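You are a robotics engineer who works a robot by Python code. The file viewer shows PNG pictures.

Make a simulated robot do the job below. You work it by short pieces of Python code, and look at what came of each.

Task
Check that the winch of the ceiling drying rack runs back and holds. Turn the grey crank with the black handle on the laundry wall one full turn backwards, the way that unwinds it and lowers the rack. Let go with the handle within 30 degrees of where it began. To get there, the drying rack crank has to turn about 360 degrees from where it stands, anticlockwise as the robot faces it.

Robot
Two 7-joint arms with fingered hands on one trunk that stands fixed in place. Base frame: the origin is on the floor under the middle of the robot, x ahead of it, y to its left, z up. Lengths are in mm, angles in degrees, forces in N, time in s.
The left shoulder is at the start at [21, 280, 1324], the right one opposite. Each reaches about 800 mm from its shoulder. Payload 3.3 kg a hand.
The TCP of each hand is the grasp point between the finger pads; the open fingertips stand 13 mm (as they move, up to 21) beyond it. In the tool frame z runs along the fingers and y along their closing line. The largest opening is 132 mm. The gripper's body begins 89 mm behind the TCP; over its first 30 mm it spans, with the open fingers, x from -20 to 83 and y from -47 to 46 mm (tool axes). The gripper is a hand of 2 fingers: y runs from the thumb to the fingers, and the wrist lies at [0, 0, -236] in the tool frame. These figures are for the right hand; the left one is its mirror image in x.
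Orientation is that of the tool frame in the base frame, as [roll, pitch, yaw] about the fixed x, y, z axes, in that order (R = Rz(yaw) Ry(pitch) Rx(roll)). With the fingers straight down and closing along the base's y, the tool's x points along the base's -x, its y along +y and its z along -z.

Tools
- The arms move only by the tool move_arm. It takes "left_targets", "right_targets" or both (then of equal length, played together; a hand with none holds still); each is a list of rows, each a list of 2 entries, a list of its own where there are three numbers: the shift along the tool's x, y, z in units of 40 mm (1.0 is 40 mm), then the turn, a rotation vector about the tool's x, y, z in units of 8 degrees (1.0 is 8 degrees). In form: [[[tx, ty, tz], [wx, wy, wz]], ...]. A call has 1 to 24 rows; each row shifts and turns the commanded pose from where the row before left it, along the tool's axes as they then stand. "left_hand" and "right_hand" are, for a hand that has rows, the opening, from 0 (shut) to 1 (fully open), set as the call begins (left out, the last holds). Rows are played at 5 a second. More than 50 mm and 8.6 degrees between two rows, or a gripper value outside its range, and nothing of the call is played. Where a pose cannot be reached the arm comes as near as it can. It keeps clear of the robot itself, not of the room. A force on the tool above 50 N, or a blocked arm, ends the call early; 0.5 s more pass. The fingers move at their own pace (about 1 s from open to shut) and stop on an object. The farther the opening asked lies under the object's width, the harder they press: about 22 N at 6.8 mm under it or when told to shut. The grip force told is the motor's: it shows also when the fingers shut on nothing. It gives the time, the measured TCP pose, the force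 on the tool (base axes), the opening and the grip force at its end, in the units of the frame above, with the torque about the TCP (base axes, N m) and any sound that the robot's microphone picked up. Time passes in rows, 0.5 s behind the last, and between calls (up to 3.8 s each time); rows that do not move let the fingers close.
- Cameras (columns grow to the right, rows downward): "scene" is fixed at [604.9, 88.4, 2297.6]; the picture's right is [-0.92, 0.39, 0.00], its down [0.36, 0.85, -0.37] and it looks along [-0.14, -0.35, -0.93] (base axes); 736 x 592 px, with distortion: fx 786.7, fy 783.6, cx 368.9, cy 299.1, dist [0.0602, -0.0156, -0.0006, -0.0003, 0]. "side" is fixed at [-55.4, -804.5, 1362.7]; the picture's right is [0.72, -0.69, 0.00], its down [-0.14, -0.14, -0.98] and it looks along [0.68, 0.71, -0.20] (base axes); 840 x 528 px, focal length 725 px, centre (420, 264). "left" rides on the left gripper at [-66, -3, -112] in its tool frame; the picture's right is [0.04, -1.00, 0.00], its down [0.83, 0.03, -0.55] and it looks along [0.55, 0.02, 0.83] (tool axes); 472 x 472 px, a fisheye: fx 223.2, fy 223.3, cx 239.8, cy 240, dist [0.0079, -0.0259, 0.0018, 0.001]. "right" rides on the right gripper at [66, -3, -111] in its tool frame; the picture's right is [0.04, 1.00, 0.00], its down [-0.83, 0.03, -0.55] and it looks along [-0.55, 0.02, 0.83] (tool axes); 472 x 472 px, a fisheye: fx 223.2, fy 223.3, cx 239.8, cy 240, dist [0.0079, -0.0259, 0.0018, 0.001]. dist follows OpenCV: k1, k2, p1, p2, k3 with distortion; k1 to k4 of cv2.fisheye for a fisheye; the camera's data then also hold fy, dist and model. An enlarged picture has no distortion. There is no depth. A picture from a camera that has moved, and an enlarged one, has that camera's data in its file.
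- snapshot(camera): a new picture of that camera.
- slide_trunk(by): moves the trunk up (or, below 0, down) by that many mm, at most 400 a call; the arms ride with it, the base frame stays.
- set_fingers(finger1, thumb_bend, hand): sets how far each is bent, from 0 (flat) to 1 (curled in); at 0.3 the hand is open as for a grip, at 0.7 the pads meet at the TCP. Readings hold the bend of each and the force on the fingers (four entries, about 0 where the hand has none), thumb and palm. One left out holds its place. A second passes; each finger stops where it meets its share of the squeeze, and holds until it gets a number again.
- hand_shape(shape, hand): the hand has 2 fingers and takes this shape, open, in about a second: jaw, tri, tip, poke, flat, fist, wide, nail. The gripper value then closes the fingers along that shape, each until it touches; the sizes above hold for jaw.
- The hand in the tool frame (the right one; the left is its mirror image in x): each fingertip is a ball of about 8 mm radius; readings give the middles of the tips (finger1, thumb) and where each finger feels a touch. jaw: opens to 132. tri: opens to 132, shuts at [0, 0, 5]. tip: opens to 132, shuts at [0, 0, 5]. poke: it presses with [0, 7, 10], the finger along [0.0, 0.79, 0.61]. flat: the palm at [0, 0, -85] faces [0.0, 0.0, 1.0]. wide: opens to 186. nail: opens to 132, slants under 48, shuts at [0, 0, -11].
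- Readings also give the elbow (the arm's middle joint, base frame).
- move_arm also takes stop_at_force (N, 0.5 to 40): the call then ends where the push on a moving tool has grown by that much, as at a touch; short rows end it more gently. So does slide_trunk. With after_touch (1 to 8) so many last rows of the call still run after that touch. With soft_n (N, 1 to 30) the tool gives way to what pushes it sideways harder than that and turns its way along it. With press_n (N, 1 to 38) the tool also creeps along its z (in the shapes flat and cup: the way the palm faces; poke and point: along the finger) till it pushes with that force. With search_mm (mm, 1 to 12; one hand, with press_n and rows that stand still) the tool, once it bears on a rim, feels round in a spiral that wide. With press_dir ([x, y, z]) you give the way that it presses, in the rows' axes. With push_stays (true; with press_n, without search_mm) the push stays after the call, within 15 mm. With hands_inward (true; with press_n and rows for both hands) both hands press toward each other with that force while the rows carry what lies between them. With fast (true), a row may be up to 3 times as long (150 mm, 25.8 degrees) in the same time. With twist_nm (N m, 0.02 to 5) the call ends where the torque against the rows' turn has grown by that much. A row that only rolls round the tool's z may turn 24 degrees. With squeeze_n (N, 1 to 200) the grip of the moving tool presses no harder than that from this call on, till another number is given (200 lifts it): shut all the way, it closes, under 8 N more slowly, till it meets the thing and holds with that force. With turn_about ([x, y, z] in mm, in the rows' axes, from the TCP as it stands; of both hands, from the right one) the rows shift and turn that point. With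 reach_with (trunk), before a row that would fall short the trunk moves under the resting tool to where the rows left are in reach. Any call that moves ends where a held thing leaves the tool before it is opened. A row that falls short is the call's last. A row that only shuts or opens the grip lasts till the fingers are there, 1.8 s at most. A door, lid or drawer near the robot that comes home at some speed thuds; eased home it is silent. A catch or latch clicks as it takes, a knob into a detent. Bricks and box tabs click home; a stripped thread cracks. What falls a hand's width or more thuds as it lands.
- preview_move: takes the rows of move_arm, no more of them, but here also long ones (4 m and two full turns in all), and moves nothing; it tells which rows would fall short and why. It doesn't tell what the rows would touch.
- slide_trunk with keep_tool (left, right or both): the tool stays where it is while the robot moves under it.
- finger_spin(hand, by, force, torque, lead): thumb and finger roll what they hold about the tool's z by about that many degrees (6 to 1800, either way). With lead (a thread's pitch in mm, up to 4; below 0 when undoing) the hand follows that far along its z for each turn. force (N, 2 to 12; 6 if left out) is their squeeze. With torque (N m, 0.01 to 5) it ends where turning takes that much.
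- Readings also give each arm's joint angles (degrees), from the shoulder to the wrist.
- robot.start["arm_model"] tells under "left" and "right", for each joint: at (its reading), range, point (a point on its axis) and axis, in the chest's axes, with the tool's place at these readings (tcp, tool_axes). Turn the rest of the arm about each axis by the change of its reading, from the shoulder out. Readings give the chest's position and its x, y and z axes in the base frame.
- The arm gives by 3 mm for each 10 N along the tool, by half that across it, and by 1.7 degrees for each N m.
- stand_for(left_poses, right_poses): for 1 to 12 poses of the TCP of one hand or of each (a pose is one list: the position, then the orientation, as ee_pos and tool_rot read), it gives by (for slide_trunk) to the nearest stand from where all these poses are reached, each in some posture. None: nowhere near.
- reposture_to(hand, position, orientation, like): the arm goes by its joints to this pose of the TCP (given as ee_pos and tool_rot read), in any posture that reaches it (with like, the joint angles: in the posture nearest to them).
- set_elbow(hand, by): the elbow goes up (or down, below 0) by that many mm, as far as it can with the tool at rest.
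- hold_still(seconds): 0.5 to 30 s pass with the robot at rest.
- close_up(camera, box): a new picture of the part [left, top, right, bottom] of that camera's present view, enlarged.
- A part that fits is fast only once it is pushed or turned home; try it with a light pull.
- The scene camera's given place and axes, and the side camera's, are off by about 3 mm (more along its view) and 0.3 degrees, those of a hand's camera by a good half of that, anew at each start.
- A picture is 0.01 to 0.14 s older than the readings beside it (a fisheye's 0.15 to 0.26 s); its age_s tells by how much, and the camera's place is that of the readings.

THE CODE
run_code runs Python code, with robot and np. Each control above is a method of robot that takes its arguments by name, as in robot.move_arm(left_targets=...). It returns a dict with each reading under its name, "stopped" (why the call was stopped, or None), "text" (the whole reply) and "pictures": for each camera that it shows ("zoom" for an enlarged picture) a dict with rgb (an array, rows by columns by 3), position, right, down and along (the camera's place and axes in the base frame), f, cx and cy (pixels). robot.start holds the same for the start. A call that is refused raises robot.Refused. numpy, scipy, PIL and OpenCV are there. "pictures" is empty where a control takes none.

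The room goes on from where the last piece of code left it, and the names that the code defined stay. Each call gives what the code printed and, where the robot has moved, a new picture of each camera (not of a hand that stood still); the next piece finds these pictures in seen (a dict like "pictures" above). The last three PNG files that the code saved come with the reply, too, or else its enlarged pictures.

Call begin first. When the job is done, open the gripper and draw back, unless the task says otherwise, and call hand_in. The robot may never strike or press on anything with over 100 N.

Request:
begin()

```text
The code runs in /workdir/runs/start0.
t: 0.0
left_ee_pos: [280.5, -43.0, 1376.8]
left_tool_rot: [180.0, -0.1, -179.9]
left_wrist_force: [0.2, -0.4, 0.2]
left_moment: [0.0, 0.0, -0.01]
left_opening: 131.7
left_finger_force: 0.0
left_shape: jaw
left_bend: [0.3, 0.3]
left_finger forces: [0.1, 0.1, 0.1, 0.0, 0.1, 0.0]
left_fingertips: [[-0.2, 74.0, 5.6], [-0.4, -74.9, 5.1]]
left_joint angles: [165.8, -19.4, -128.9, 64.4, -15.0, 91.5, -51.3]
left_elbow: [106.1, 162.0, 1580.1]
right_ee_pos: [353.9, -427.8, 1245.6]
right_tool_rot: [179.9, 0.0, 180.0]
right_wrist_force: [0.6, 0.5, 0.1]
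right_moment: [-0.02, -0.03, 0.02]
right_opening: 132.0
right_finger_force: 0.0
right_shape: jaw
right_bend: [0.3, 0.3]
right_finger forces: [0.0, 0.0, 0.2, 0.0, 0.0, 0.0]
right_fingertips: [[0.3, 74.2, 5.6], [0.2, -74.1, 5.0]]
right_joint angles: [140.6, -10.8, 110.5, 95.0, 76.4, 48.1, 99.0]
right_elbow: [215.0, -249.9, 1543.0]
trunk travel left (down, up): [-605.0, 156.0]
chest position: [6.4, -1.8, 1323.5]
chest axes: [[1.0, 0.0004, -0.0074], [-0.0004, 1.0, 0.0016], [0.0074, -0.0016, 1.0]]
at 0 s; pictures: scene, right, left, side
```

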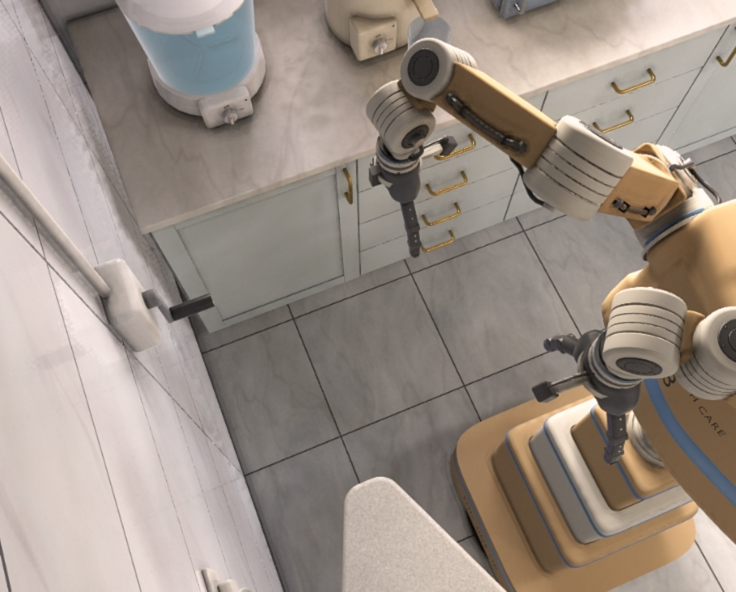

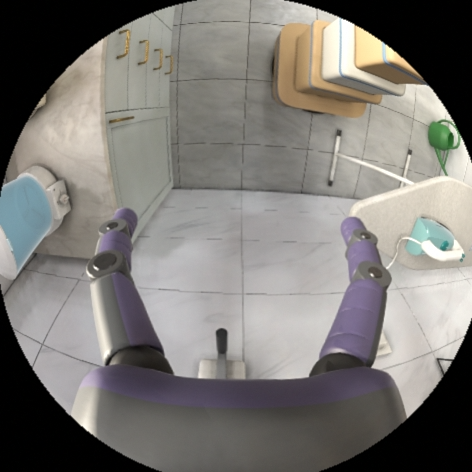

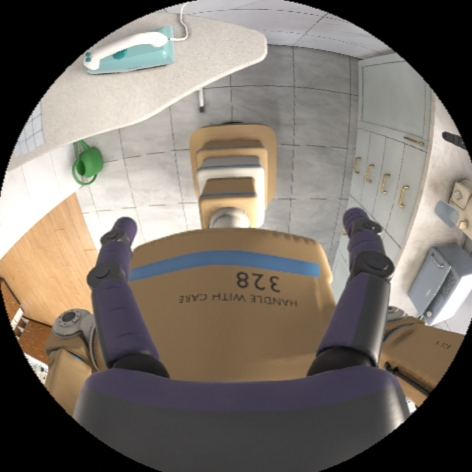

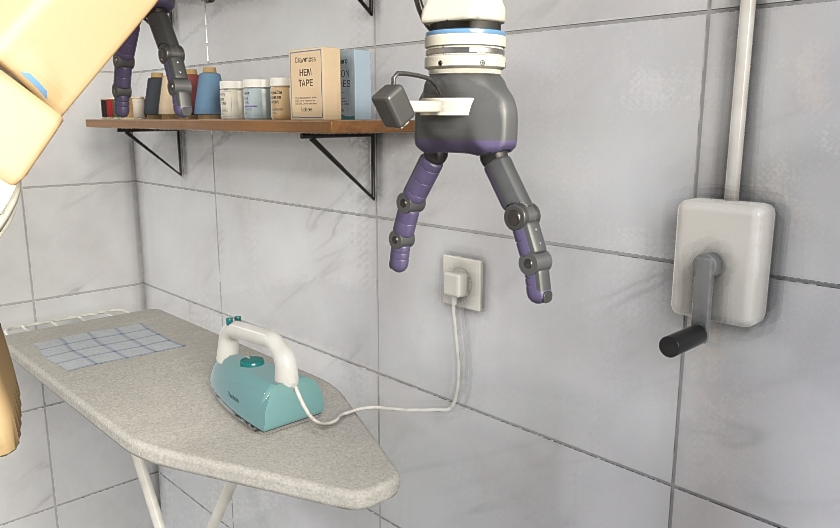

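```python
import json
print(robot.start.keys())
print(robot.start["arm_model"])
for k,v in robot.start["pictures"].items():
    print(k,{a:b for a,b in v.items() if a!='rgb'})
from PIL import Image
a=robot.close_up(camera="side",box=[630,180,810,380]); 
b=robot.close_up(camera="scene",box=[80,235,230,375]); 
za=a['pictures']['zoom']; zb=b['pictures']['zoom']
for z,n in((za,'za'),(zb,'zb')):
    print({a:b for a,b in z.items() if a!='rgb'}, z['rgb'].shape)
    Image.fromarray(z['rgb']).save(n+'.png')
```

```text
dict_keys(['stopped', 'text', 't', 'left_ee_pos', 'left_tool_rot', 'left_wrist_force', 'left_moment', 'left_opening', 'left_finger_force', 'left_shape', 'left_bend', 'left_finger forces', 'left_fingertips', 'left_joint angles', 'left_elbow', 'right_ee_pos', 'right_tool_rot', 'right_wrist_force', 'right_moment', 'right_opening', 'right_finger_force', 'right_shape', 'right_bend', 'right_finger forces', 'right_fingertips', 'right_joint angles', 'right_elbow', 'trunk travel left (down, up)', 'chest position', 'chest axes', 'pictures', 'arm_model'])
{'left': {'at': [165.8, -19.39, -128.88, 64.42, -14.97, 91.53, -51.27], 'range': [[-66.0, 170.0], [-23.0, 147.0], [-147.0, 147.0], [2.0, 144.0], [-84.0, 84.0], [-115.0, 115.0], [-172.0, 172.0]], 'point': [[16.2, 216.3, 0.6], [16.2, 282.3, 0.5], [36.2, 253.5, 80.5], [98.3, 165.3, 255.8], [214.6, 6.3, 290.6], [269.8, -37.9, 293.1], [270.2, -38.1, 238.1]], 'axis': [[0.0, -1.0, 0.0016], [-0.9702, 0.0004, 0.2425], [-0.2287, 0.3305, -0.9157], [0.8058, 0.5921, 0.0124], [0.0296, -0.0193, -0.9994], [0.6256, 0.7802, 0.0034], [-0.0088, 0.0027, 1.0]], 'slides': [False, False, False, False, False, False, False], 'tcp': [271.8, -38.6, 56.8], 'tool_axes': [[-1.0, -0.0001, -0.0088], [0.0, 1.0, -0.0027], [0.0088, -0.0027, -1.0]]}, 'right':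 {'at': [140.64, -10.78, 110.51, 95.05, 76.42, 48.09, 98.98], 'range': [[-66.0, 170.0], [-23.0, 147.0], [-147.0, 147.0], [2.0, 144.0], [-84.0, 84.0], [-115.0, 115.0], [-172.0, 172.0]], 'point': [[16.2, -212.0, 1.3], [16.2, -278.1, 1.4], [70.5, -261.6, 67.9], [207.8, -249.3, 220.6], [290.9, -431.1, 212.0], [343.4, -423.0, 165.2], [344.0, -423.2, 110.2]], 'axis': [[0.0, -1.0, 0.0016], [0.7749, -0.001, -0.632], [0.6209, 0.1882, 0.761], [0.6844, 0.3432, -0.6433], [0.6521, 0.1065, 0.7506], [-0.1563, 0.9877, -0.0044], [0.0103, -0.0028, -0.9999]], 'slides': [False, False, False, False, False, False, False], 'tcp': [345.8, -423.7, -71.1], 'tool_axes': [[-0.9999, -0.0002, -0.0103], [-0.0002, 1.0, -0.0028], [0.0103, -0.0028, -0.9999]]}}
scene {'position': array([ 604.9,   88.4, 2297.6]), 'right': array([-0.9223,  0.3865,  0.    ]), 'down': array([ 0.3583,  0.855 , -0.3749]), 'along': array([-0.1449, -0.3458, -0.9271]), 'f': 786.7, 'cx': 368.9, 'cy': 299.1, 'fy': 783.6, 'dist': array([ 0.0602, -0.0156, -0.0006, -0.0003,  0.    ]), 'model': 'radial', 'age_s': 0.083}
right {'position': array([ 287.8, -431.1, 1356.1]), 'right': array([-0.0414,  0.9991,  0.0011]), 'down': array([0.8318, 0.0338, 0.5539]), 'along': array([ 0.5534,  0.0238, -0.8325]), 'f': 223.2, 'cx': 239.8, 'cy': 240.0, 'fy': 223.3, 'dist': array([ 0.0079, -0.0259,  0.0018,  0.001 ]), 'model': 'fisheye', 'age_s': 0.233}
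left {'position': array([ 346.2,  -46.3, 1487.8]), 'right': array([-3.960e-02, -9.992e-01,  1.000e-04]), 'down': array([-0.8321,  0.0331,  0.5537]), 'along': array([-0.5532,  0.0219, -0.8328]), 'f': 223.2, 'cx': 239.8, 'cy': 240.0, 'fy': 223.3, 'dist': array([ 0.0079, -0.0259,  0.0018,  0.001 ]), 'model': 'fisheye', 'age_s': 0.246}
side {'position': array([ -55.4, -804.5, 1362.7]), 'right': array([ 0.719, -0.695,  0.   ]), 'down': array([-0.1361, -0.1408, -0.9806]), 'along': array([ 0.6815,  0.7051, -0.1958]), 'f': 725.3, 'cx': 420.0, 'cy': 264.0, 'age_s': 0.097}
{'position': array([ -55.4, -804.5, 1362.7]), 'right': array([ 0.719, -0.695,  0.   ]), 'down': array([-0.1361, -0.1408, -0.9806]), 'along': array([ 0.6815,  0.7051, -0.1958]), 'f': 1914.9, 'cx': -268.8, 'cy': 221.8, 'age_s': 0.097} (528, 840, 3)
{'position': array([ 604.9,   88.4, 2297.6]), 'right': array([-0.9223,  0.3865,  0.    ]), 'down': array([ 0.3583,  0.855 , -0.3749]), 'along': array([-0.1449, -0.3458, -0.9271]), 'f': 3303.0, 'cx': 1260.5, 'cy': 269.3, 'age_s': 0.083} (589, 736, 3)
at 0 s; pictures: za.png, zb.png
```

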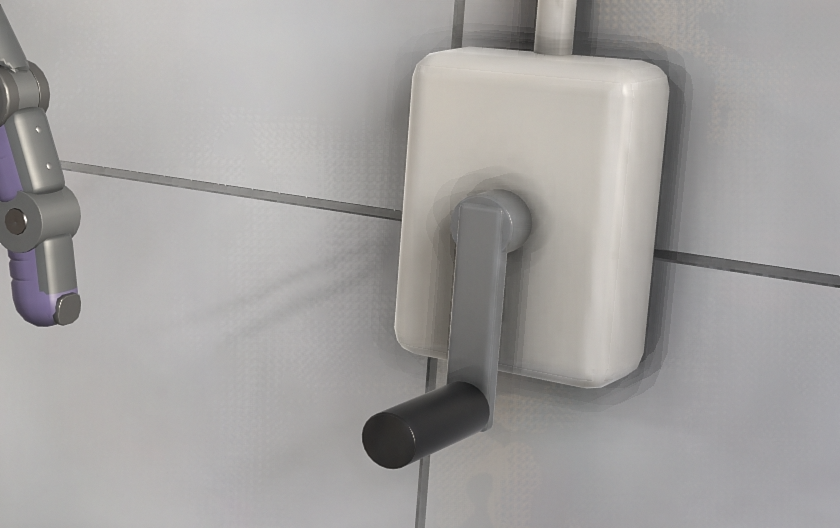

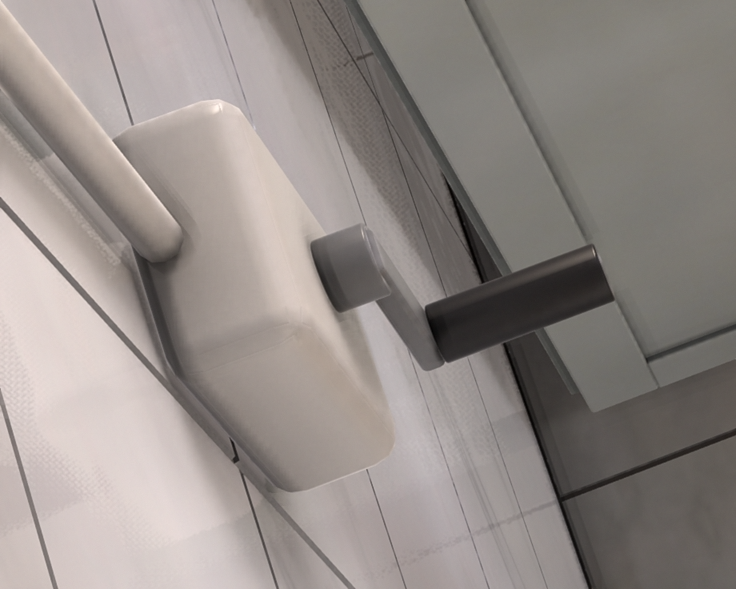

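```python
import cv2
from scipy.spatial.transform import Rotation as Rot
np.set_printoptions(precision=2,suppress=True)
def ray(c,u,v):
    fy=c.get('fy',c['f'])
    K=np.array([[c['f'],0,c['cx']],[0,fy,c['cy']],[0,0,1.]])
    p=np.array([[[u,v]]],float)
    if c.get('model')=='fisheye':
        x,y=cv2.fisheye.undistortPoints(p,K,np.array(c['dist'],float))[0,0]
    elif c.get('model')=='radial':
        x,y=cv2.undistortPoints(p,K,np.array(c['dist'],float))[0,0]
    else:
        x,y=(u-c['cx'])/c['f'],(v-c['cy'])/fy
    d=np.array(c['right'])*x+np.array(c['down'])*y+np.array(c['along'])
    return np.array(c['position'],float),d/np.linalg.norm(d)
def tri(*rs):
    A=np.zeros((3,3));b=np.zeros(3)
    for o,d in rs:
        M=np.eye(3)-np.outer(d,d);A+=M;b+=M@o
    p=np.linalg.solve(A,b)
    return p,[round(float(np.linalg.norm(np.cross(p-o,d))),1) for o,d in rs]
def proj(c,P):
    P=np.atleast_2d(P)-np.array(c['position'])
    q=np.stack([P@np.array(c['right']),P@np.array(c['down']),P@np.array(c['along'])],1)
    fy=c.get('fy',c['f'])
    K=np.array([[c['f'],0,c['cx']],[0,fy,c['cy']],[0,0,1.]])
    if c.get('model')=='fisheye':
        return cv2.fisheye.projectPoints(q[None],np.zeros(3),np.zeros(3),K,np.array(c['dist'],float))[0].reshape(-1,2)
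    return cv2.projectPoints(q,np.zeros(3),np.zeros(3),K,np.array(c.get('dist',[0,0,0,0,0]),float))[0].reshape(-1,2)
print('tip',tri(ray(za,388,440),ray(zb,604,273)))
print('base',tri(ray(za,467,406),ray(zb,436,333)))
print('hub',tri(ray(za,480,223),ray(zb,377,260)))
print('pipe',tri(ray(za,554,52),ray(zb,163,243)))
print(robot.start['text'])
```

```text
tip (array([ 655.94, -449.69, 1121.11]), [3.4, 3.4])
base (array([ 722.9 , -451.08, 1121.64]), [3.7, 3.7])
hub (array([ 725.86, -449.51, 1201.51]), [3.4, 3.4])
pipe (array([ 783.15, -450.52, 1269.72]), [3.7, 3.7])
t: 0.0
left_ee_pos: [280.5, -43.0, 1376.8]
left_tool_rot: [180.0, -0.1, -179.9]
left_wrist_force: [0.2, -0.4, 0.2]
left_moment: [0.0, 0.0, -0.01]
left_opening: 131.7
left_finger_force: 0.0
left_shape: jaw
left_bend: [0.3, 0.3]
left_finger forces: [0.1, 0.1, 0.1, 0.0, 0.1, 0.0]
left_fingertips: [[-0.2, 74.0, 5.6], [-0.4, -74.9, 5.1]]
left_joint angles: [165.8, -19.4, -128.9, 64.4, -15.0, 91.5, -51.3]
left_elbow: [106.1, 162.0, 1580.1]
right_ee_pos: [353.9, -427.8, 1245.6]
right_tool_rot: [179.9, 0.0, 180.0]
right_wrist_force: [0.6, 0.5, 0.1]
right_moment: [-0.02, -0.03, 0.02]
right_opening: 132.0
right_finger_force: 0.0
right_shape: jaw
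right_bend: [0.3, 0.3]
right_finger forces: [0.0, 0.0, 0.2, 0.0, 0.0, 0.0]
right_fingertips: [[0.3, 74.2, 5.6], [0.2, -74.1, 5.0]]
right_joint angles: [140.6, -10.8, 110.5, 95.0, 76.4, 48.1, 99.0]
right_elbow: [215.0, -249.9, 1543.0]
trunk travel left (down, up): [-605.0, 156.0]
chest position: [6.4, -1.8, 1323.5]
chest axes: [[1.0, 0.0004, -0.0074], [-0.0004, 1.0, 0.0016], [0.0074, -0.0016, 1.0]]
at 0 s; pictures: none, as the robot has not moved
```

```python
def RR(rpy): return Rot.from_euler('xyz',rpy,degrees=True)
def pose(r,h='right'): return np.array(r[h+'_ee_pos'],float),RR(r[h+'_tool_rot'])
def rows_between(p0,R0,wps):
    rows=[]
    for p,R in wps:
        t=R0.inv().apply(np.array(p)-p0)/40
        w=(R0.inv()*R).as_rotvec(degrees=True)/8
        rows.append([t.tolist(),w.tolist()])
        p0,R0=np.array(p,float),R
    return rows
def line(p0,R0,p1,R1,step=25,astep=6):
    p1=np.array(p1,float)
    w=(R0.inv()*R1).as_rotvec()
    n=int(max(1,np.ceil(np.linalg.norm(p1-p0)/step),np.ceil(np.degrees(np.linalg.norm(w))/astep)))
    return [(p0+(p1-p0)*k/n,R0*Rot.from_rotvec(w*k/n)) for k in range(1,n+1)]
def Rfwd(roll):
    # z along +x; roll=0: camera below (x_tool=-z), y_tool=+y
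    return Rot.from_matrix(np.array([[0,0,-1],[0,1,0],[1,0,0]],float).T)*Rot.from_euler('z',roll,degrees=True)
cur=robot.start
p0,R0=pose(cur)
C=np.array([685,-450,1201.5])
for roll in (0,-45,45,-90,90,180):
    R1=Rfwd(roll)
    w=[(np.array([580,-450,1150.]),R1),(C+[0,0,-80],R1)]+[(C+80*np.array([0,-np.sin(a),-np.cos(a)]),R1) for a in np.radians(np.arange(30,361,30))]
    r=robot.preview_move(right_targets=rows_between(p0,R0,w))
    print(roll,R1.as_euler('xyz',degrees=True),r['text'],'\n')
```

```text
0 [-0. 90.  0.] right hand would fall short: row 1 (row 1: joint 3, 5 at its end (1 is at the shoulder); short by 13.0 mm and 6.0 degrees; another posture of the arm reaches the last pose; with reach_with the robot looks for a place from which the rows are in reach)
right fingertips at the last pose, as now bent (base frame): [[688.0, -375.0, 1124.0], [688.0, -523.0, 1124.0]] 

-45 [-90.  45. -90.] right hand would fall short: row 1 (row 1: joint 3, 5 at its end (1 is at the shoulder); short by 12.0 mm and 6.0 degrees; another posture of the arm reaches the last pose; with reach_with the robot looks for a place from which the rows are in reach)
right fingertips at the last pose, as now bent (base frame): [[688.0, -397.0, 1072.0], [688.0, -501.0, 1177.0]] 

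45 [90. 45. 90.] right hand would fall short: row 1 (row 1: joint 3, 5 at its end (1 is at the shoulder); short by 19.0 mm and 8.0 degrees; another posture of the arm reaches the last pose; with reach_with the robot looks for a place from which the rows are in reach)
right fingertips at the last pose, as now bent (base frame): [[688.0, -396.0, 1176.0], [688.0, -501.0, 1072.0]] 

-90 [-90.   0. -90.] every row is in reach
right fingertips at the last pose, as now bent (base frame): [[688.0, -449.0, 1050.0], [688.0, -449.0, 1198.0]] 

90 [90.  0. 90.] right hand would fall short: row 1, 2, 3, 4, 5, 8, 9, 10, 11, 12, 13, 14 (row 1: joint 3, 5 at its end (1 is at the shoulder); short by 28.0 mm and 15.0 degrees; another posture of the arm reaches the last pose; with reach_with the robot looks for a place from which the rows are in reach)
right fingertips at the last pose, as now bent (base frame): [[688.0, -449.0, 1198.0], [688.0, -449.0, 1050.0]] 

180 [180. -90.   0.] right hand would fall short: row 1, 2, 3, 4, 5, 6, 7, 8, 9, 10, 11, 12, 13, 14 (row 1: joint 3, 5 at its end (1 is at the shoulder); short by 127.0 mm and 92.0 degrees; another posture of the arm reaches the last pose; with reach_with the robot looks for a place from which the rows are in reach)
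right fingertips at the last pose, as now bent (base frame): [[688.0, -523.0, 1124.0], [688.0, -375.0, 1124.0]]
at 0 s; pictures: scene, side
```

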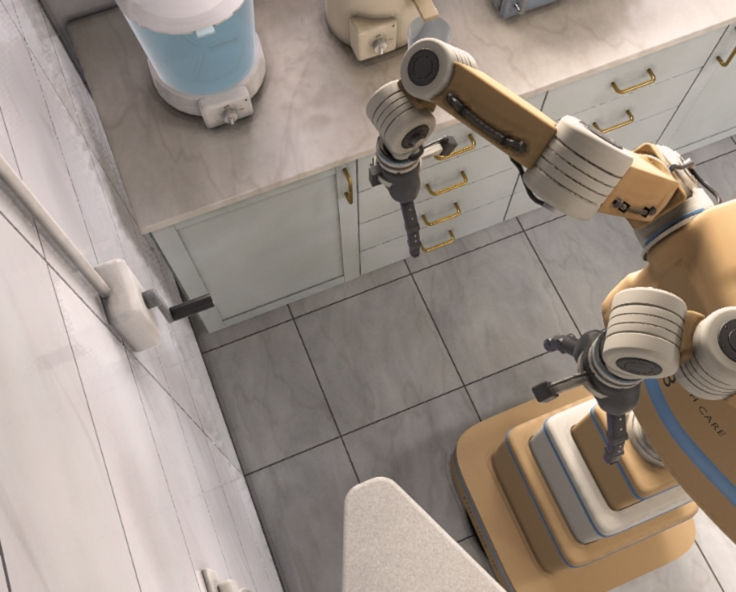

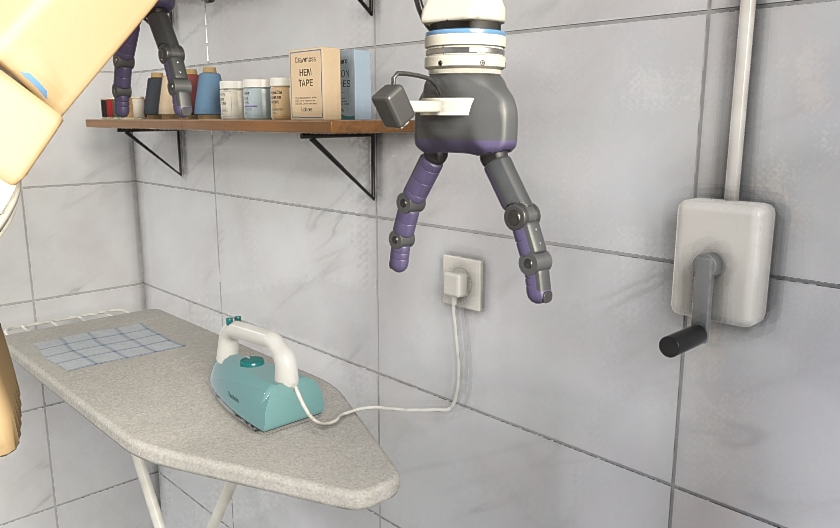

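```python
import warnings; warnings.filterwarnings('ignore')
def show(r):
    for k in ('t','stopped','right_ee_pos','right_tool_rot','right_wrist_force','right_moment','right_opening','right_finger_force','right_finger forces','right_fingertips','right_joint angles','right_elbow','chest position'):
        print(k,r.get(k))
    ex=[l for l in r['text'].split('\n') if not l.startswith(('left_','right_','t:','chest','trunk'))]
    print(ex)
cmd=[p0,R0]
def go(p1,R1,step=25,astep=6,**kw):
    global cur,cmd
    w=line(cmd[0],cmd[1],p1,R1,step,astep)
    for i in range(0,len(w),24):
        ww=w[i:i+24]
        cur=robot.move_arm(right_targets=rows_between(cmd[0],cmd[1],ww),**kw)
        if cur['stopped']:
            cmd=list(pose(cur));break
        cmd=list(ww[-1])
    show(cur);return cur
w=line(p0,R0,[565,-450,1160],Rfwd(-90))
print(len(w));pv=robot.preview_move(right_targets=rows_between(p0,R0,w));print(pv['text'])
if 'every row is in reach' in pv['text']:
    go([565,-450,1160],Rfwd(-90))
```

```text
21
every row is in reach
right fingertips at the last pose, as now bent (base frame): [[568.0, -449.0, 1089.0], [568.0, -449.0, 1237.0]]
t 6.1
stopped None
right_ee_pos [564.0, -450.4, 1162.6]
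right_tool_rot [-89.9, 0.3, -89.8]
right_wrist_force [-0.2, -0.2, 0.7]
right_moment [0.01, 0.03, -0.02]
right_opening 132.1
right_finger_force 0.0
right_finger forces [0.1, 0.0, 0.0, 0.0, 0.1, 0.1]
right_fingertips [[0.3, 74.2, 5.6], [0.2, -74.1, 5.0]]
right_joint angles [86.9, -10.2, 107.6, 100.9, 69.5, -97.0, 3.4]
right_elbow [311.1, -252.8, 1295.8]
chest position [5.5, -1.6, 1320.7]
["right joints allow a turn about the tool's z of: [180.0, -240.0]"]
at 6 s; pictures: scene, right, side
```

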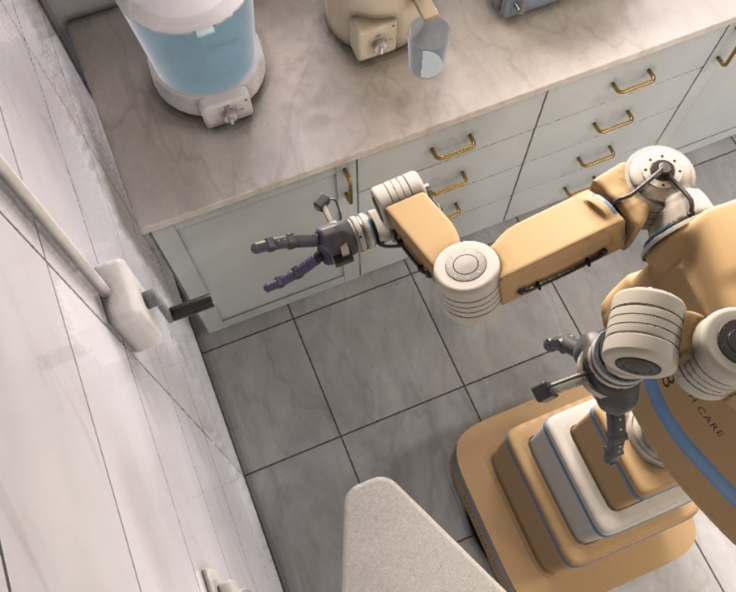

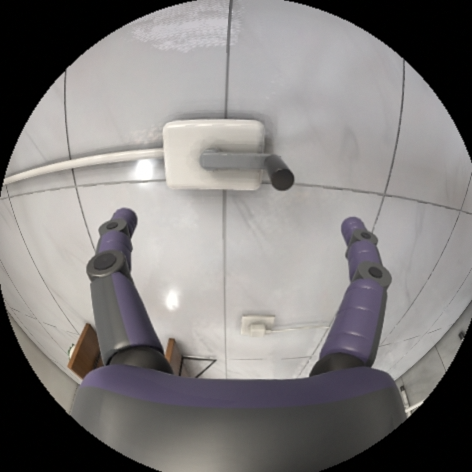

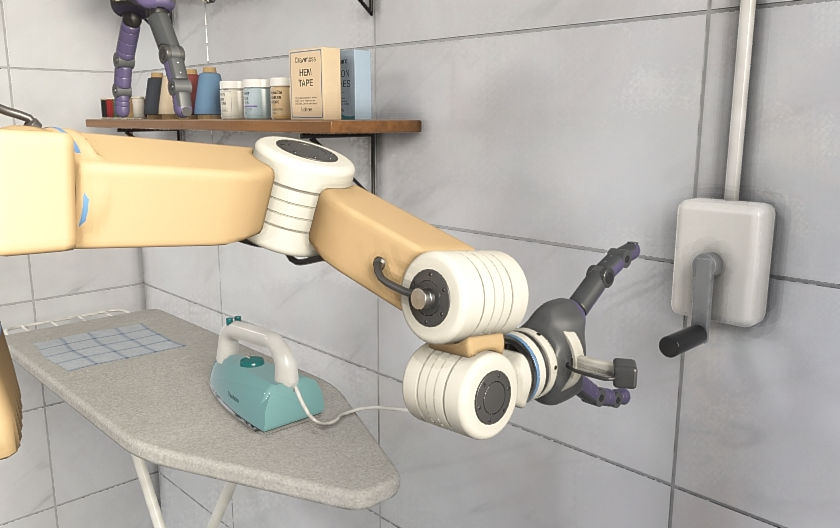

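```python
zc=robot.close_up(camera="right",box=[155,85,305,235])['pictures']['zoom']
print({a:b for a,b in zc.items() if a!='rgb'}, zc['rgb'].shape)
im=Image.fromarray(zc['rgb']).resize((944,944),Image.BICUBIC); im.save('zc.png')
print(proj(zc,np.array([[655.9,-449.7,1121.1],[722.9,-451,1121.6],[725.9,-449.5,1201.5]]))*2)
```

```text
{'position': array([ 452.2, -517.4, 1164.5]), 'right': array([ 0.  , -0.04, -1.  ]), 'down': array([-0.56,  0.83, -0.03]), 'along': array([ 0.83,  0.55, -0.02]), 'f': 541.2, 'cx': 269.3, 'cy': 484.1, 'age_s': 0.233} (472, 472, 3)
[[755.58 679.75]
 [709.44 582.37]
 [381.54 572.47]]
at 6 s; pictures: zc.png
```

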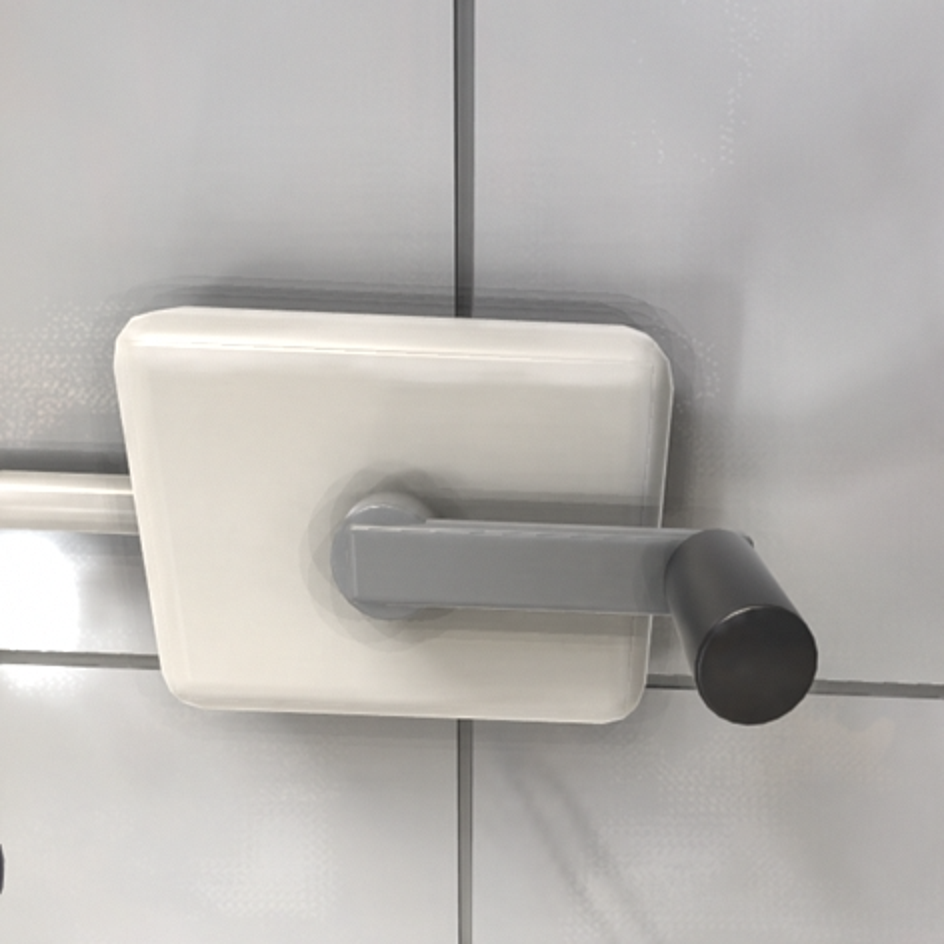

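```python
print('tip',tri(ray(za,388,440),ray(zb,604,273),ray(zc,757/2,665/2)))
print('base',tri(ray(za,467,406),ray(zb,436,333),ray(zc,710/2,575/2)))
print('hub',tri(ray(za,480,223),ray(zb,377,260),ray(zc,384/2,562/2)))
from scipy.optimize import least_squares
M=robot.start['arm_model']['right']
at=np.array(M['at']);rng=np.array(M['range']);pts=np.array(M['point']);axs=np.array(M['axis']);axs/=np.linalg.norm(axs,axis=1)[:,None]
def fk(q,r=None):
    r=r or cur
    R=np.eye(3);t=np.zeros(3);P=[]
    for i in range(7):
        P.append(R@pts[i]+t)
        Ri=Rot.from_rotvec(axs[i]*np.radians(q[i]-at[i])).as_matrix()
        t=R@(pts[i]-Ri@pts[i])+t;R=R@Ri
    Rc=np.array(r['chest axes']).T;pc=np.array(r['chest position'])
    return Rc@(R@np.array(M['tcp'])+t)+pc,Rot.from_matrix(Rc@R@np.array(M['tool_axes']).T),[Rc@p+pc for p in P]
p,R,P=fk(cur['right_joint angles']);print(p,R.as_euler('xyz',degrees=True),P[3])
def ik(p,R,q0,w=0.02):
    def f(q):
        pp,RR_,_=fk(q)
        return np.r_[pp-p,(RR_.inv()*R).as_rotvec(degrees=True)*4,w*(q-q0)]
    s=least_squares(f,np.clip(q0,rng[:,0]+1,rng[:,1]-1),bounds=(rng[:,0],rng[:,1]))
    return s.x,np.linalg.norm(s.fun[:6])
rs=np.random.default_rng(0)
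for i in range(25):
    q0=rs.uniform(rng[:,0],rng[:,1])
    q,e=ik(np.array([685,-450,1121.]),Rfwd(0),q0)
    if e<1: print(q.round(0),fk(q)[2][3].round(0),np.minimum(q-rng[:,0],rng[:,1]-q).min().round(0))
```

```text
tip (array([ 656.14, -450.67, 1120.98]), [2.7, 4.3, 1.7])
base (array([ 722.97, -451.67, 1121.57]), [3.2, 4.2, 1.0])
hub (array([ 726.02, -450.44, 1201.07]), [2.9, 4.0, 1.5])
[ 560.79 -447.1  1165.12] [-89.68   0.21 -89.81] [ 312.05 -254.66 1295.75]
[  77.   46. -125.   60.   39.  -21.   13.] [ 229. -475. 1255.] 22.0
[  69.   -8.  109.   60.  -40.  -53. -167.] [ 290. -265. 1207.] 5.0
[ 32.  29.  -7.  65.  -9.  -3. -61.] [ 181. -418. 1118.] 52.0
[ 36.  10.  32.  62. -32. -13. -95.] [ 209. -345. 1106.] 33.0
[ 33.  17.  17.  64. -24.  -8. -82.] [ 195. -372. 1105.] 40.0
[ 36.  38. -29.  66.   4.  -3. -44.] [ 179. -450. 1143.] 61.0
[  40.    5.   44.   61.  -37.  -18. -106.] [ 222. -323. 1113.] 28.0
[ 50.  48. -67.  64.  22.  -7. -19.] [ 193. -478. 1191.] 62.0
[ 64.  49. -97.  62.  32. -13.  -3.] [ 210. -482. 1225.] 50.0
[ 38.  41. -37.  65.   9.  -3. -38.] [ 181. -459. 1154.] 63.0
[ 92.   3. 143.  65.   8. -66. 120.] [ 312. -311. 1308.] 4.0
[ 93.   5. 146.  65.  15. -65. 111.] [ 311. -323. 1314.] 1.0
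[ 32.  29.  -6.  65.  -9.  -3. -62.] [ 181. -416. 1118.] 52.0
[  86.   41. -147.   59.   43.  -29.   27.] [ 248. -461. 1279.] 0.0
[ 94.   7. 147.  65.  17. -64. 107.] [ 310. -328. 1316.] 0.0
[ 94.   7. 147.  65.  17. -64. 107.] [ 310. -328. 1316.] 0.0
[ 88.  -2. 136.  65.  -8. -66. 141.] [ 312. -288. 1288.] 11.0
[  81.   44. -135.   60.   41.  -25.   19.] [ 238. -469. 1267.] 12.0
at 6 s; pictures: none, as the robot has not moved
```

```python
qn=np.array(cur['right_joint angles'])
for tgt,roll in (([565,-450,1160],0),([520,-450,1180],0),([520,-450,1180],90),([520,-450,1180],180),([500,-450,1200],-90)):
    q,e=ik(np.array(tgt,float),Rfwd(roll),np.array([15,35,-25,100,0,-20,-45+roll]))
    print(tgt,roll,q.round(0),round(e,2),fk(q)[2][3].round(0))
    for s in np.linspace(0,1,9):
        p,R,P=fk(qn+(q-qn)*s)
        tips=[p+R.apply(v) for v in ([0,83,13],[0,-83,13],[90,0,-111])]
        print('   ',p.round(0),'maxx',round(max(t[0] for t in tips)),'elbow',P[3].round(0),'wrist',P[5].round(0))
```

```text
[565, -450, 1160] 0 [  5.  51.  -8. 105.   5. -18. -40.] 0.0 [  65. -502. 1137.]
    [ 561. -447. 1165.] maxx 574 elbow [ 312. -255. 1296.] wrist [ 324. -448. 1164.]
    [ 503. -566. 1112.] maxx 543 elbow [ 305. -295. 1251.] wrist [ 280. -525. 1180.]
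    [ 426. -681. 1111.] maxx 487 elbow [ 287. -333. 1210.] wrist [ 244. -577. 1220.]
    [ 361. -769. 1169.] maxx 423 elbow [ 259. -368. 1175.] wrist [ 229. -602. 1271.]
    [ 341. -807. 1266.] maxx 383 elbow [ 224. -401. 1149.] wrist [ 242. -599. 1316.]
    [ 383. -782. 1355.] maxx 413 elbow [ 185. -430. 1131.] wrist [ 277. -572. 1334.]
    [ 469. -698. 1382.] maxx 497 elbow [ 144. -457. 1123.] wrist [ 317. -531. 1312.]
    [ 550. -577. 1314.] maxx 584 elbow [ 103. -481. 1125.] wrist [ 341. -487. 1250.]
    [ 565. -450. 1160.] maxx 578 elbow [  65. -502. 1137.] wrist [ 329. -450. 1160.]
[520, -450, 1180] 0 [ -8.  52.   4. 117.   3. -21. -39.] 0.01 [  23. -511. 1142.]
    [ 561. -447. 1165.] maxx 574 elbow [ 312. -255. 1296.] wrist [ 324. -448. 1164.]
    [ 487. -570. 1094.] maxx 530 elbow [ 303. -296. 1242.] wrist [ 267. -523. 1168.]
    [ 390. -689. 1083.] maxx 455 elbow [ 279. -335. 1194.] wrist [ 218. -576. 1201.]
    [ 307. -779. 1142.] maxx 371 elbow [ 243. -372. 1154.] wrist [ 193. -603. 1250.]
    [ 276. -819. 1247.] maxx 318 elbow [ 200. -406. 1127.] wrist [ 197. -602. 1298.]
    [ 316. -796. 1347.] maxx 358 elbow [ 152. -437. 1112.] wrist [ 227. -578. 1322.]
    [ 409. -712. 1385.] maxx 438 elbow [ 104. -465. 1110.] wrist [ 267. -539. 1310.]
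    [ 498. -587. 1325.] maxx 533 elbow [  60. -489. 1121.] wrist [ 292. -493. 1258.]
    [ 520. -450. 1180.] maxx 533 elbow [  23. -511. 1142.] wrist [ 284. -450. 1180.]
[520, -450, 1180] 90 [ -8.  52.   4. 117.   3. -21.  51.] 0.01 [  23. -511. 1142.]
    [ 561. -447. 1165.] maxx 574 elbow [ 312. -255. 1296.] wrist [ 324. -448. 1164.]
    [ 487. -570. 1094.] maxx 529 elbow [ 303. -296. 1242.] wrist [ 267. -523. 1168.]
    [ 390. -689. 1083.] maxx 456 elbow [ 279. -335. 1194.] wrist [ 218. -576. 1201.]
    [ 307. -779. 1142.] maxx 385 elbow [ 243. -372. 1154.] wrist [ 193. -603. 1250.]
    [ 276. -819. 1247.] maxx 355 elbow [ 200. -406. 1127.] wrist [ 197. -602. 1298.]
    [ 316. -796. 1347.] maxx 387 elbow [ 152. -437. 1112.] wrist [ 227. -578. 1322.]
    [ 409. -712. 1385.] maxx 466 elbow [ 104. -465. 1110.] wrist [ 267. -539. 1310.]
    [ 498. -587. 1325.] maxx 537 elbow [  60. -489. 1121.] wrist [ 292. -493. 1258.]
    [ 520. -450. 1180.] maxx 533 elbow [  23. -511. 1142.] wrist [ 284. -450. 1180.]
[520, -450, 1180] 180 [ -8.  52.   4. 117.   3. -21. 141.] 0.01 [  23. -511. 1142.]
    [ 561. -447. 1165.] maxx 574 elbow [ 312. -255. 1296.] wrist [ 324. -448. 1164.]
    [ 487. -570. 1094.] maxx 526 elbow [ 303. -296. 1242.] wrist [ 268. -523. 1168.]
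    [ 390. -689. 1083.] maxx 448 elbow [ 279. -335. 1194.] wrist [ 218. -576. 1201.]
    [ 307. -779. 1142.] maxx 375 elbow [ 243. -372. 1154.] wrist [ 193. -603. 1250.]
    [ 276. -819. 1247.] maxx 349 elbow [ 200. -406. 1127.] wrist [ 197. -602. 1298.]
    [ 316. -796. 1347.] maxx 390 elbow [ 152. -437. 1112.] wrist [ 228. -578. 1322.]
    [ 409. -712. 1385.] maxx 476 elbow [ 104. -465. 1110.] wrist [ 267. -539. 1310.]
    [ 498. -587. 1325.] maxx 544 elbow [  60. -489. 1121.] wrist [ 292. -493. 1258.]
    [ 520. -450. 1180.] maxx 533 elbow [  23. -511. 1142.] wrist [ 284. -450. 1180.]
[500, -450, 1200] -90 [ -13.   51.   14.  122.   -3.  -24. -127.] 0.01 [   7. -510. 1142.]
    [ 561. -447. 1165.] maxx 574 elbow [ 312. -255. 1296.] wrist [ 324. -448. 1164.]
    [ 480. -570. 1085.] maxx 524 elbow [ 302. -295. 1239.] wrist [ 262. -521. 1162.]
    [ 375. -688. 1070.] maxx 431 elbow [ 276. -333. 1187.] wrist [ 207. -574. 1190.]
    [ 283. -780. 1128.] maxx 314 elbow [ 237. -370. 1146.] wrist [ 175. -601. 1239.]
    [ 246. -821. 1236.] maxx 295 elbow [ 190. -404. 1117.] wrist [ 174. -602. 1288.]
    [ 284. -800. 1343.] maxx 350 elbow [ 139. -435. 1103.] wrist [ 201. -580. 1318.]
    [ 377. -718. 1388.] maxx 452 elbow [  89. -463. 1104.] wrist [ 239. -542. 1312.]
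    [ 472. -592. 1337.] maxx 520 elbow [  44. -488. 1117.] wrist [ 267. -495. 1270.]
    [ 500. -450. 1200.] maxx 513 elbow [   7. -510. 1142.] wrist [ 264. -450. 1200.]
at 6 s; pictures: none, as the robot has not moved
```

```python
W=np.array([325,-450,1175.])
def ik3(p,R,q0,j3):
    def f(q):
        pp,RR_,_=fk(q)
        return np.r_[pp-p,(RR_.inv()*R).as_rotvec(degrees=True)*4,(q[2]-j3)*2,0.005*(q-q0)]
    s=least_squares(f,np.clip(q0,rng[:,0]+1,rng[:,1]-1),bounds=(rng[:,0],rng[:,1]))
    return s.x,np.linalg.norm(s.fun[:6])
# via points: arm joints along the self-motion, wrist joints chosen for a tool pointing ahead / a little right and down
vias=[]
q=qn.copy()
for j3,yaw,pit,j7 in ((100,-25,20,10),(60,-10,15,40),(20,0,5,90),(-25,0,0,135)):
    Rt=Rot.from_euler('z',yaw,degrees=True)*Rot.from_euler('y',pit,degrees=True)
    d=Rt.apply([1,0,0])
    def f(x):
        pp,RR_,P=fk(x)
        return np.r_[pp-(W+236*d),(RR_.apply([0,0,1])-d)*200,(x[2]-j3)*2,(x[6]-j7)*2,0.005*(x-q)]
    s=least_squares(f,q,bounds=(rng[:,0],rng[:,1]))
    print(s.x.round(0),round(s.cost,1))
    for u in np.linspace(0,1,5):
        p,R,P=fk(q+(s.x-q)*u)
        tips=[p+R.apply(v) for v in ([0,83,13],[0,-83,13],[90,0,-111])]
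        print('   ',p.round(0),'maxx',round(max(t[0] for t in tips)),'elbow',P[3].round(0),'wrist',P[5].round(0))
    q=s.x;vias.append(q.copy())
```

```text
[ 71. -23. 100. 107. -10. -61.  10.] 2.7
    [ 561. -447. 1165.] maxx 574 elbow [ 312. -255. 1296.] wrist [ 324. -448. 1164.]
    [ 550. -457. 1105.] maxx 580 elbow [ 308. -239. 1277.] wrist [ 320. -459. 1156.]
    [ 536. -486. 1069.] maxx 576 elbow [ 302. -223. 1259.] wrist [ 318. -465. 1158.]
    [ 526. -522. 1066.] maxx 572 elbow [ 294. -207. 1242.] wrist [ 320. -464. 1165.]
    [ 526. -545. 1094.] maxx 572 elbow [ 284. -192. 1226.] wrist [ 324. -453. 1175.]
[ 32.  -8.  60. 105. -51. -54.  40.] 0.1
    [ 526. -545. 1094.] maxx 572 elbow [ 284. -192. 1226.] wrist [ 324. -453. 1175.]
    [ 519. -578. 1120.] maxx 563 elbow [ 271. -211. 1184.] wrist [ 318. -474. 1185.]
    [ 525. -578. 1140.] maxx 562 elbow [ 249. -229. 1145.] wrist [ 317. -479. 1192.]
    [ 539. -547. 1142.] maxx 563 elbow [ 221. -247. 1109.] wrist [ 321. -471. 1190.]
    [ 549. -490. 1114.] maxx 568 elbow [ 186. -265. 1080.] wrist [ 325. -450. 1175.]
[  8.  27.  20. 107. -29. -26.  90.] 0.1
    [ 549. -490. 1114.] maxx 568 elbow [ 186. -265. 1080.] wrist [ 325. -450. 1175.]
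    [ 551. -510. 1145.] maxx 565 elbow [ 163. -306. 1067.] wrist [ 324. -463. 1188.]
    [ 556. -507. 1166.] maxx 573 elbow [ 137. -347. 1061.] wrist [ 325. -465. 1194.]
    [ 561. -485. 1171.] maxx 576 elbow [ 110. -386. 1063.] wrist [ 326. -460. 1190.]
    [ 560. -450. 1154.] maxx 577 elbow [  83. -422. 1073.] wrist [ 325. -450. 1175.]
[ 11.  64. -25. 107.  17. -21. 135.] 0.1
    [ 560. -450. 1154.] maxx 577 elbow [  83. -422. 1073.] wrist [ 325. -450. 1175.]
    [ 572. -441. 1175.] maxx 587 elbow [  83. -456. 1097.] wrist [ 336. -442. 1186.]
    [ 576. -435. 1182.] maxx 590 elbow [  82. -487. 1124.] wrist [ 340. -438. 1188.]
    [ 572. -437. 1181.] maxx 586 elbow [  78. -514. 1156.] wrist [ 336. -440. 1183.]
    [ 561. -450. 1175.] maxx 574 elbow [  71. -537. 1191.] wrist [ 325. -450. 1175.]
at 6 s; pictures: none, as the robot has not moved
```

```python
vs=[np.array(v,float) for v in ([74,-14,100,106,5,-64,10],[34,-5,60,105,-48,-52,40],[8,27,20,107,-29,-26,90])]
for q in vs:
    p,R,P=fk(q); print(p.round(0),P[3].round(0))
try:
    for q in vs:
        p,R,P=fk(q)
        cur=robot.reposture_to(hand='right',position=p.tolist(),orientation=R.as_euler('xyz',degrees=True).tolist(),like=q.tolist())
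        print(cur['stopped'],cur['right_ee_pos'],cur['right_joint angles'],cur['right_wrist_force'])
        if cur['stopped']: break
except robot.Refused as e: print('refused',e)
cmd=list(pose(cur)); show(cur)
```

```text
[ 490. -607. 1088.] [ 298. -236. 1236.]
[ 550. -522. 1154.] [ 196. -279. 1086.]
[ 559. -445. 1154.] [  82. -420. 1072.]
None [489.6, -608.2, 1087.7] [75.1, -14.4, 101.4, 107.0, 5.0, -64.2, 8.5] [-0.3, 0.4, -0.8]
None [549.6, -522.4, 1159.0] [59.5, -16.1, 92.4, 105.4, -57.2, -64.7, 11.8] [0.0, 0.0, -0.3]
None [558.3, -445.4, 1158.7] [5.2, 57.6, -11.2, 109.2, 2.8, -23.9, 111.1] [-0.7, -0.4, 0.0]
t 13.2
stopped None
right_ee_pos [558.3, -445.4, 1158.7]
right_tool_rot [98.5, -53.8, 83.8]
right_wrist_force [-0.7, -0.4, 0.0]
right_moment [0.01, -0.01, 0.05]
right_opening 132.1
right_finger_force 0.0
right_finger forces [0.1, 0.0, 0.0, 0.0, 0.0, 0.1]
right_fingertips [[0.3, 74.2, 5.6], [0.2, -74.1, 5.0]]
right_joint angles [5.2, 57.6, -11.2, 109.2, 2.8, -23.9, 111.1]
right_elbow [60.8, -522.0, 1168.1]
chest position [4.5, -3.6, 1323.0]
[]
at 13 s; pictures: scene, right, side
```

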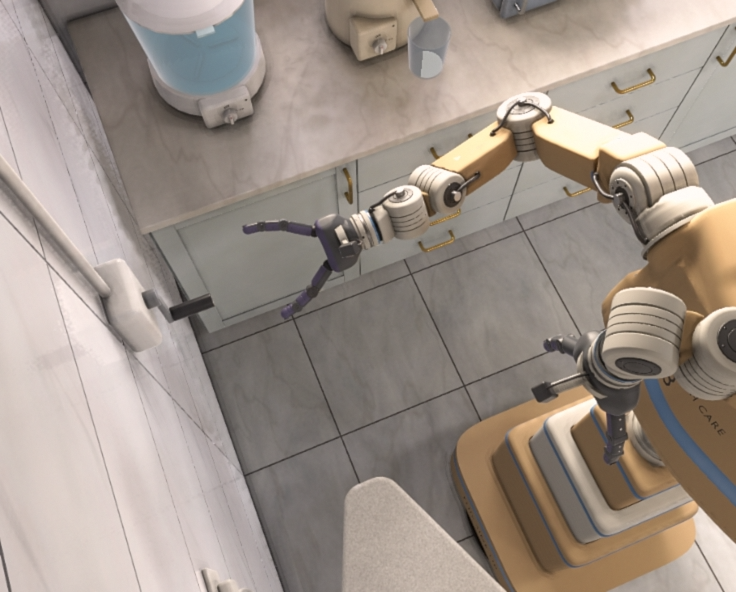

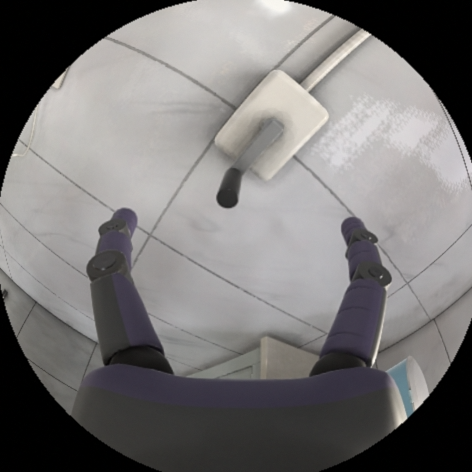

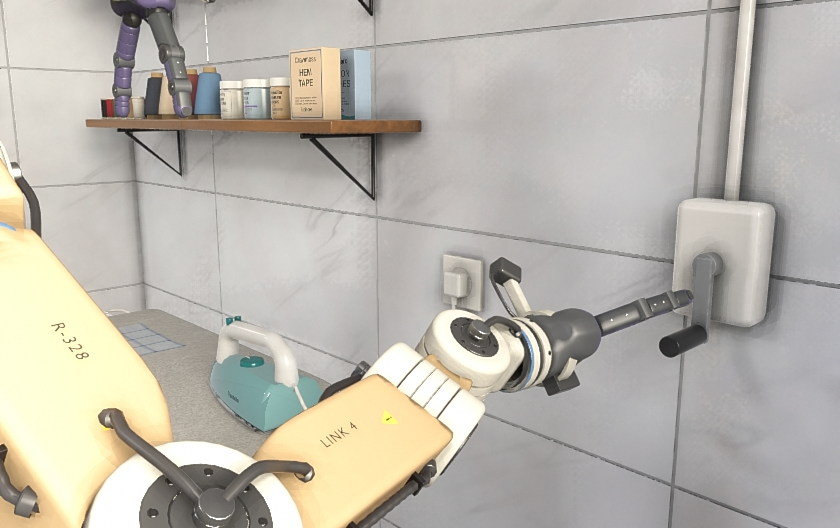

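```python
go([612,-450.8,1121.2],Rfwd(180),step=12,astep=5)
zd=robot.close_up(camera="right",box=[160,90,320,250])['pictures']['zoom']
Image.fromarray(zd['rgb']).resize((944,944),Image.BICUBIC).save('zd.png')
print(proj(zd,np.array([[656.1,-450.7,1121.0],[723,-451.7,1121.6],[726,-450.4,1201.1]]))*2)
C=np.array([690,-450.8,1201.2]);Rad=80
def cp(a): a=np.radians(a); return C+Rad*np.array([0,-np.sin(a),-np.cos(a)])
for r0,r1 in ((180,-120),(180,-150),(180,-180),(200,-140)):
    w=[(cp(a),Rfwd(r0+(r1-r0)*a/360)) for a in np.arange(0,361,20)]
    print(r0,r1,robot.preview_move(right_targets=rows_between(cmd[0],cmd[1],w))['text'])
```

```text
t 15.1
stopped None
right_ee_pos [613.3, -450.4, 1120.1]
right_tool_rot [-83.5, -89.8, -96.8]
right_wrist_force [0.2, 0.5, 0.0]
right_moment [-0.02, -0.03, 0.02]
right_opening 132.1
right_finger_force 0.0
right_finger forces [0.0, 0.0, 0.0, 0.1, 0.1, 0.0]
right_fingertips [[0.3, 74.2, 5.6], [0.2, -74.1, 5.0]]
right_joint angles [14.6, 40.0, -10.8, 89.0, 1.7, -10.0, 130.9]
right_elbow [102.7, -462.2, 1111.7]
chest position [4.3, -2.6, 1324.5]
["right joints allow a turn about the tool's z of: [290.0, -340.0]"]
[[467.98 686.18]
 [472.12 559.14]
 [483.2   84.23]]
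180 -120 every row is in reach
right fingertips at the last pose, as now bent (base frame): [[696.0, -488.0, 1057.0], [696.0, -414.0, 1185.0]]
180 -150 every row is in reach
right fingertips at the last pose, as now bent (base frame): [[696.0, -515.0, 1084.0], [696.0, -387.0, 1158.0]]
180 -180 every row is in reach
right fingertips at the last pose, as now bent (base frame): [[696.0, -525.0, 1121.0], [696.0, -377.0, 1121.0]]
200 -140 every row is in reach
right fingertips at the last pose, as now bent (base frame): [[696.0, -508.0, 1073.0], [696.0, -395.0, 1168.0]]
at 15 s; pictures: scene, right, side, zd.png
```

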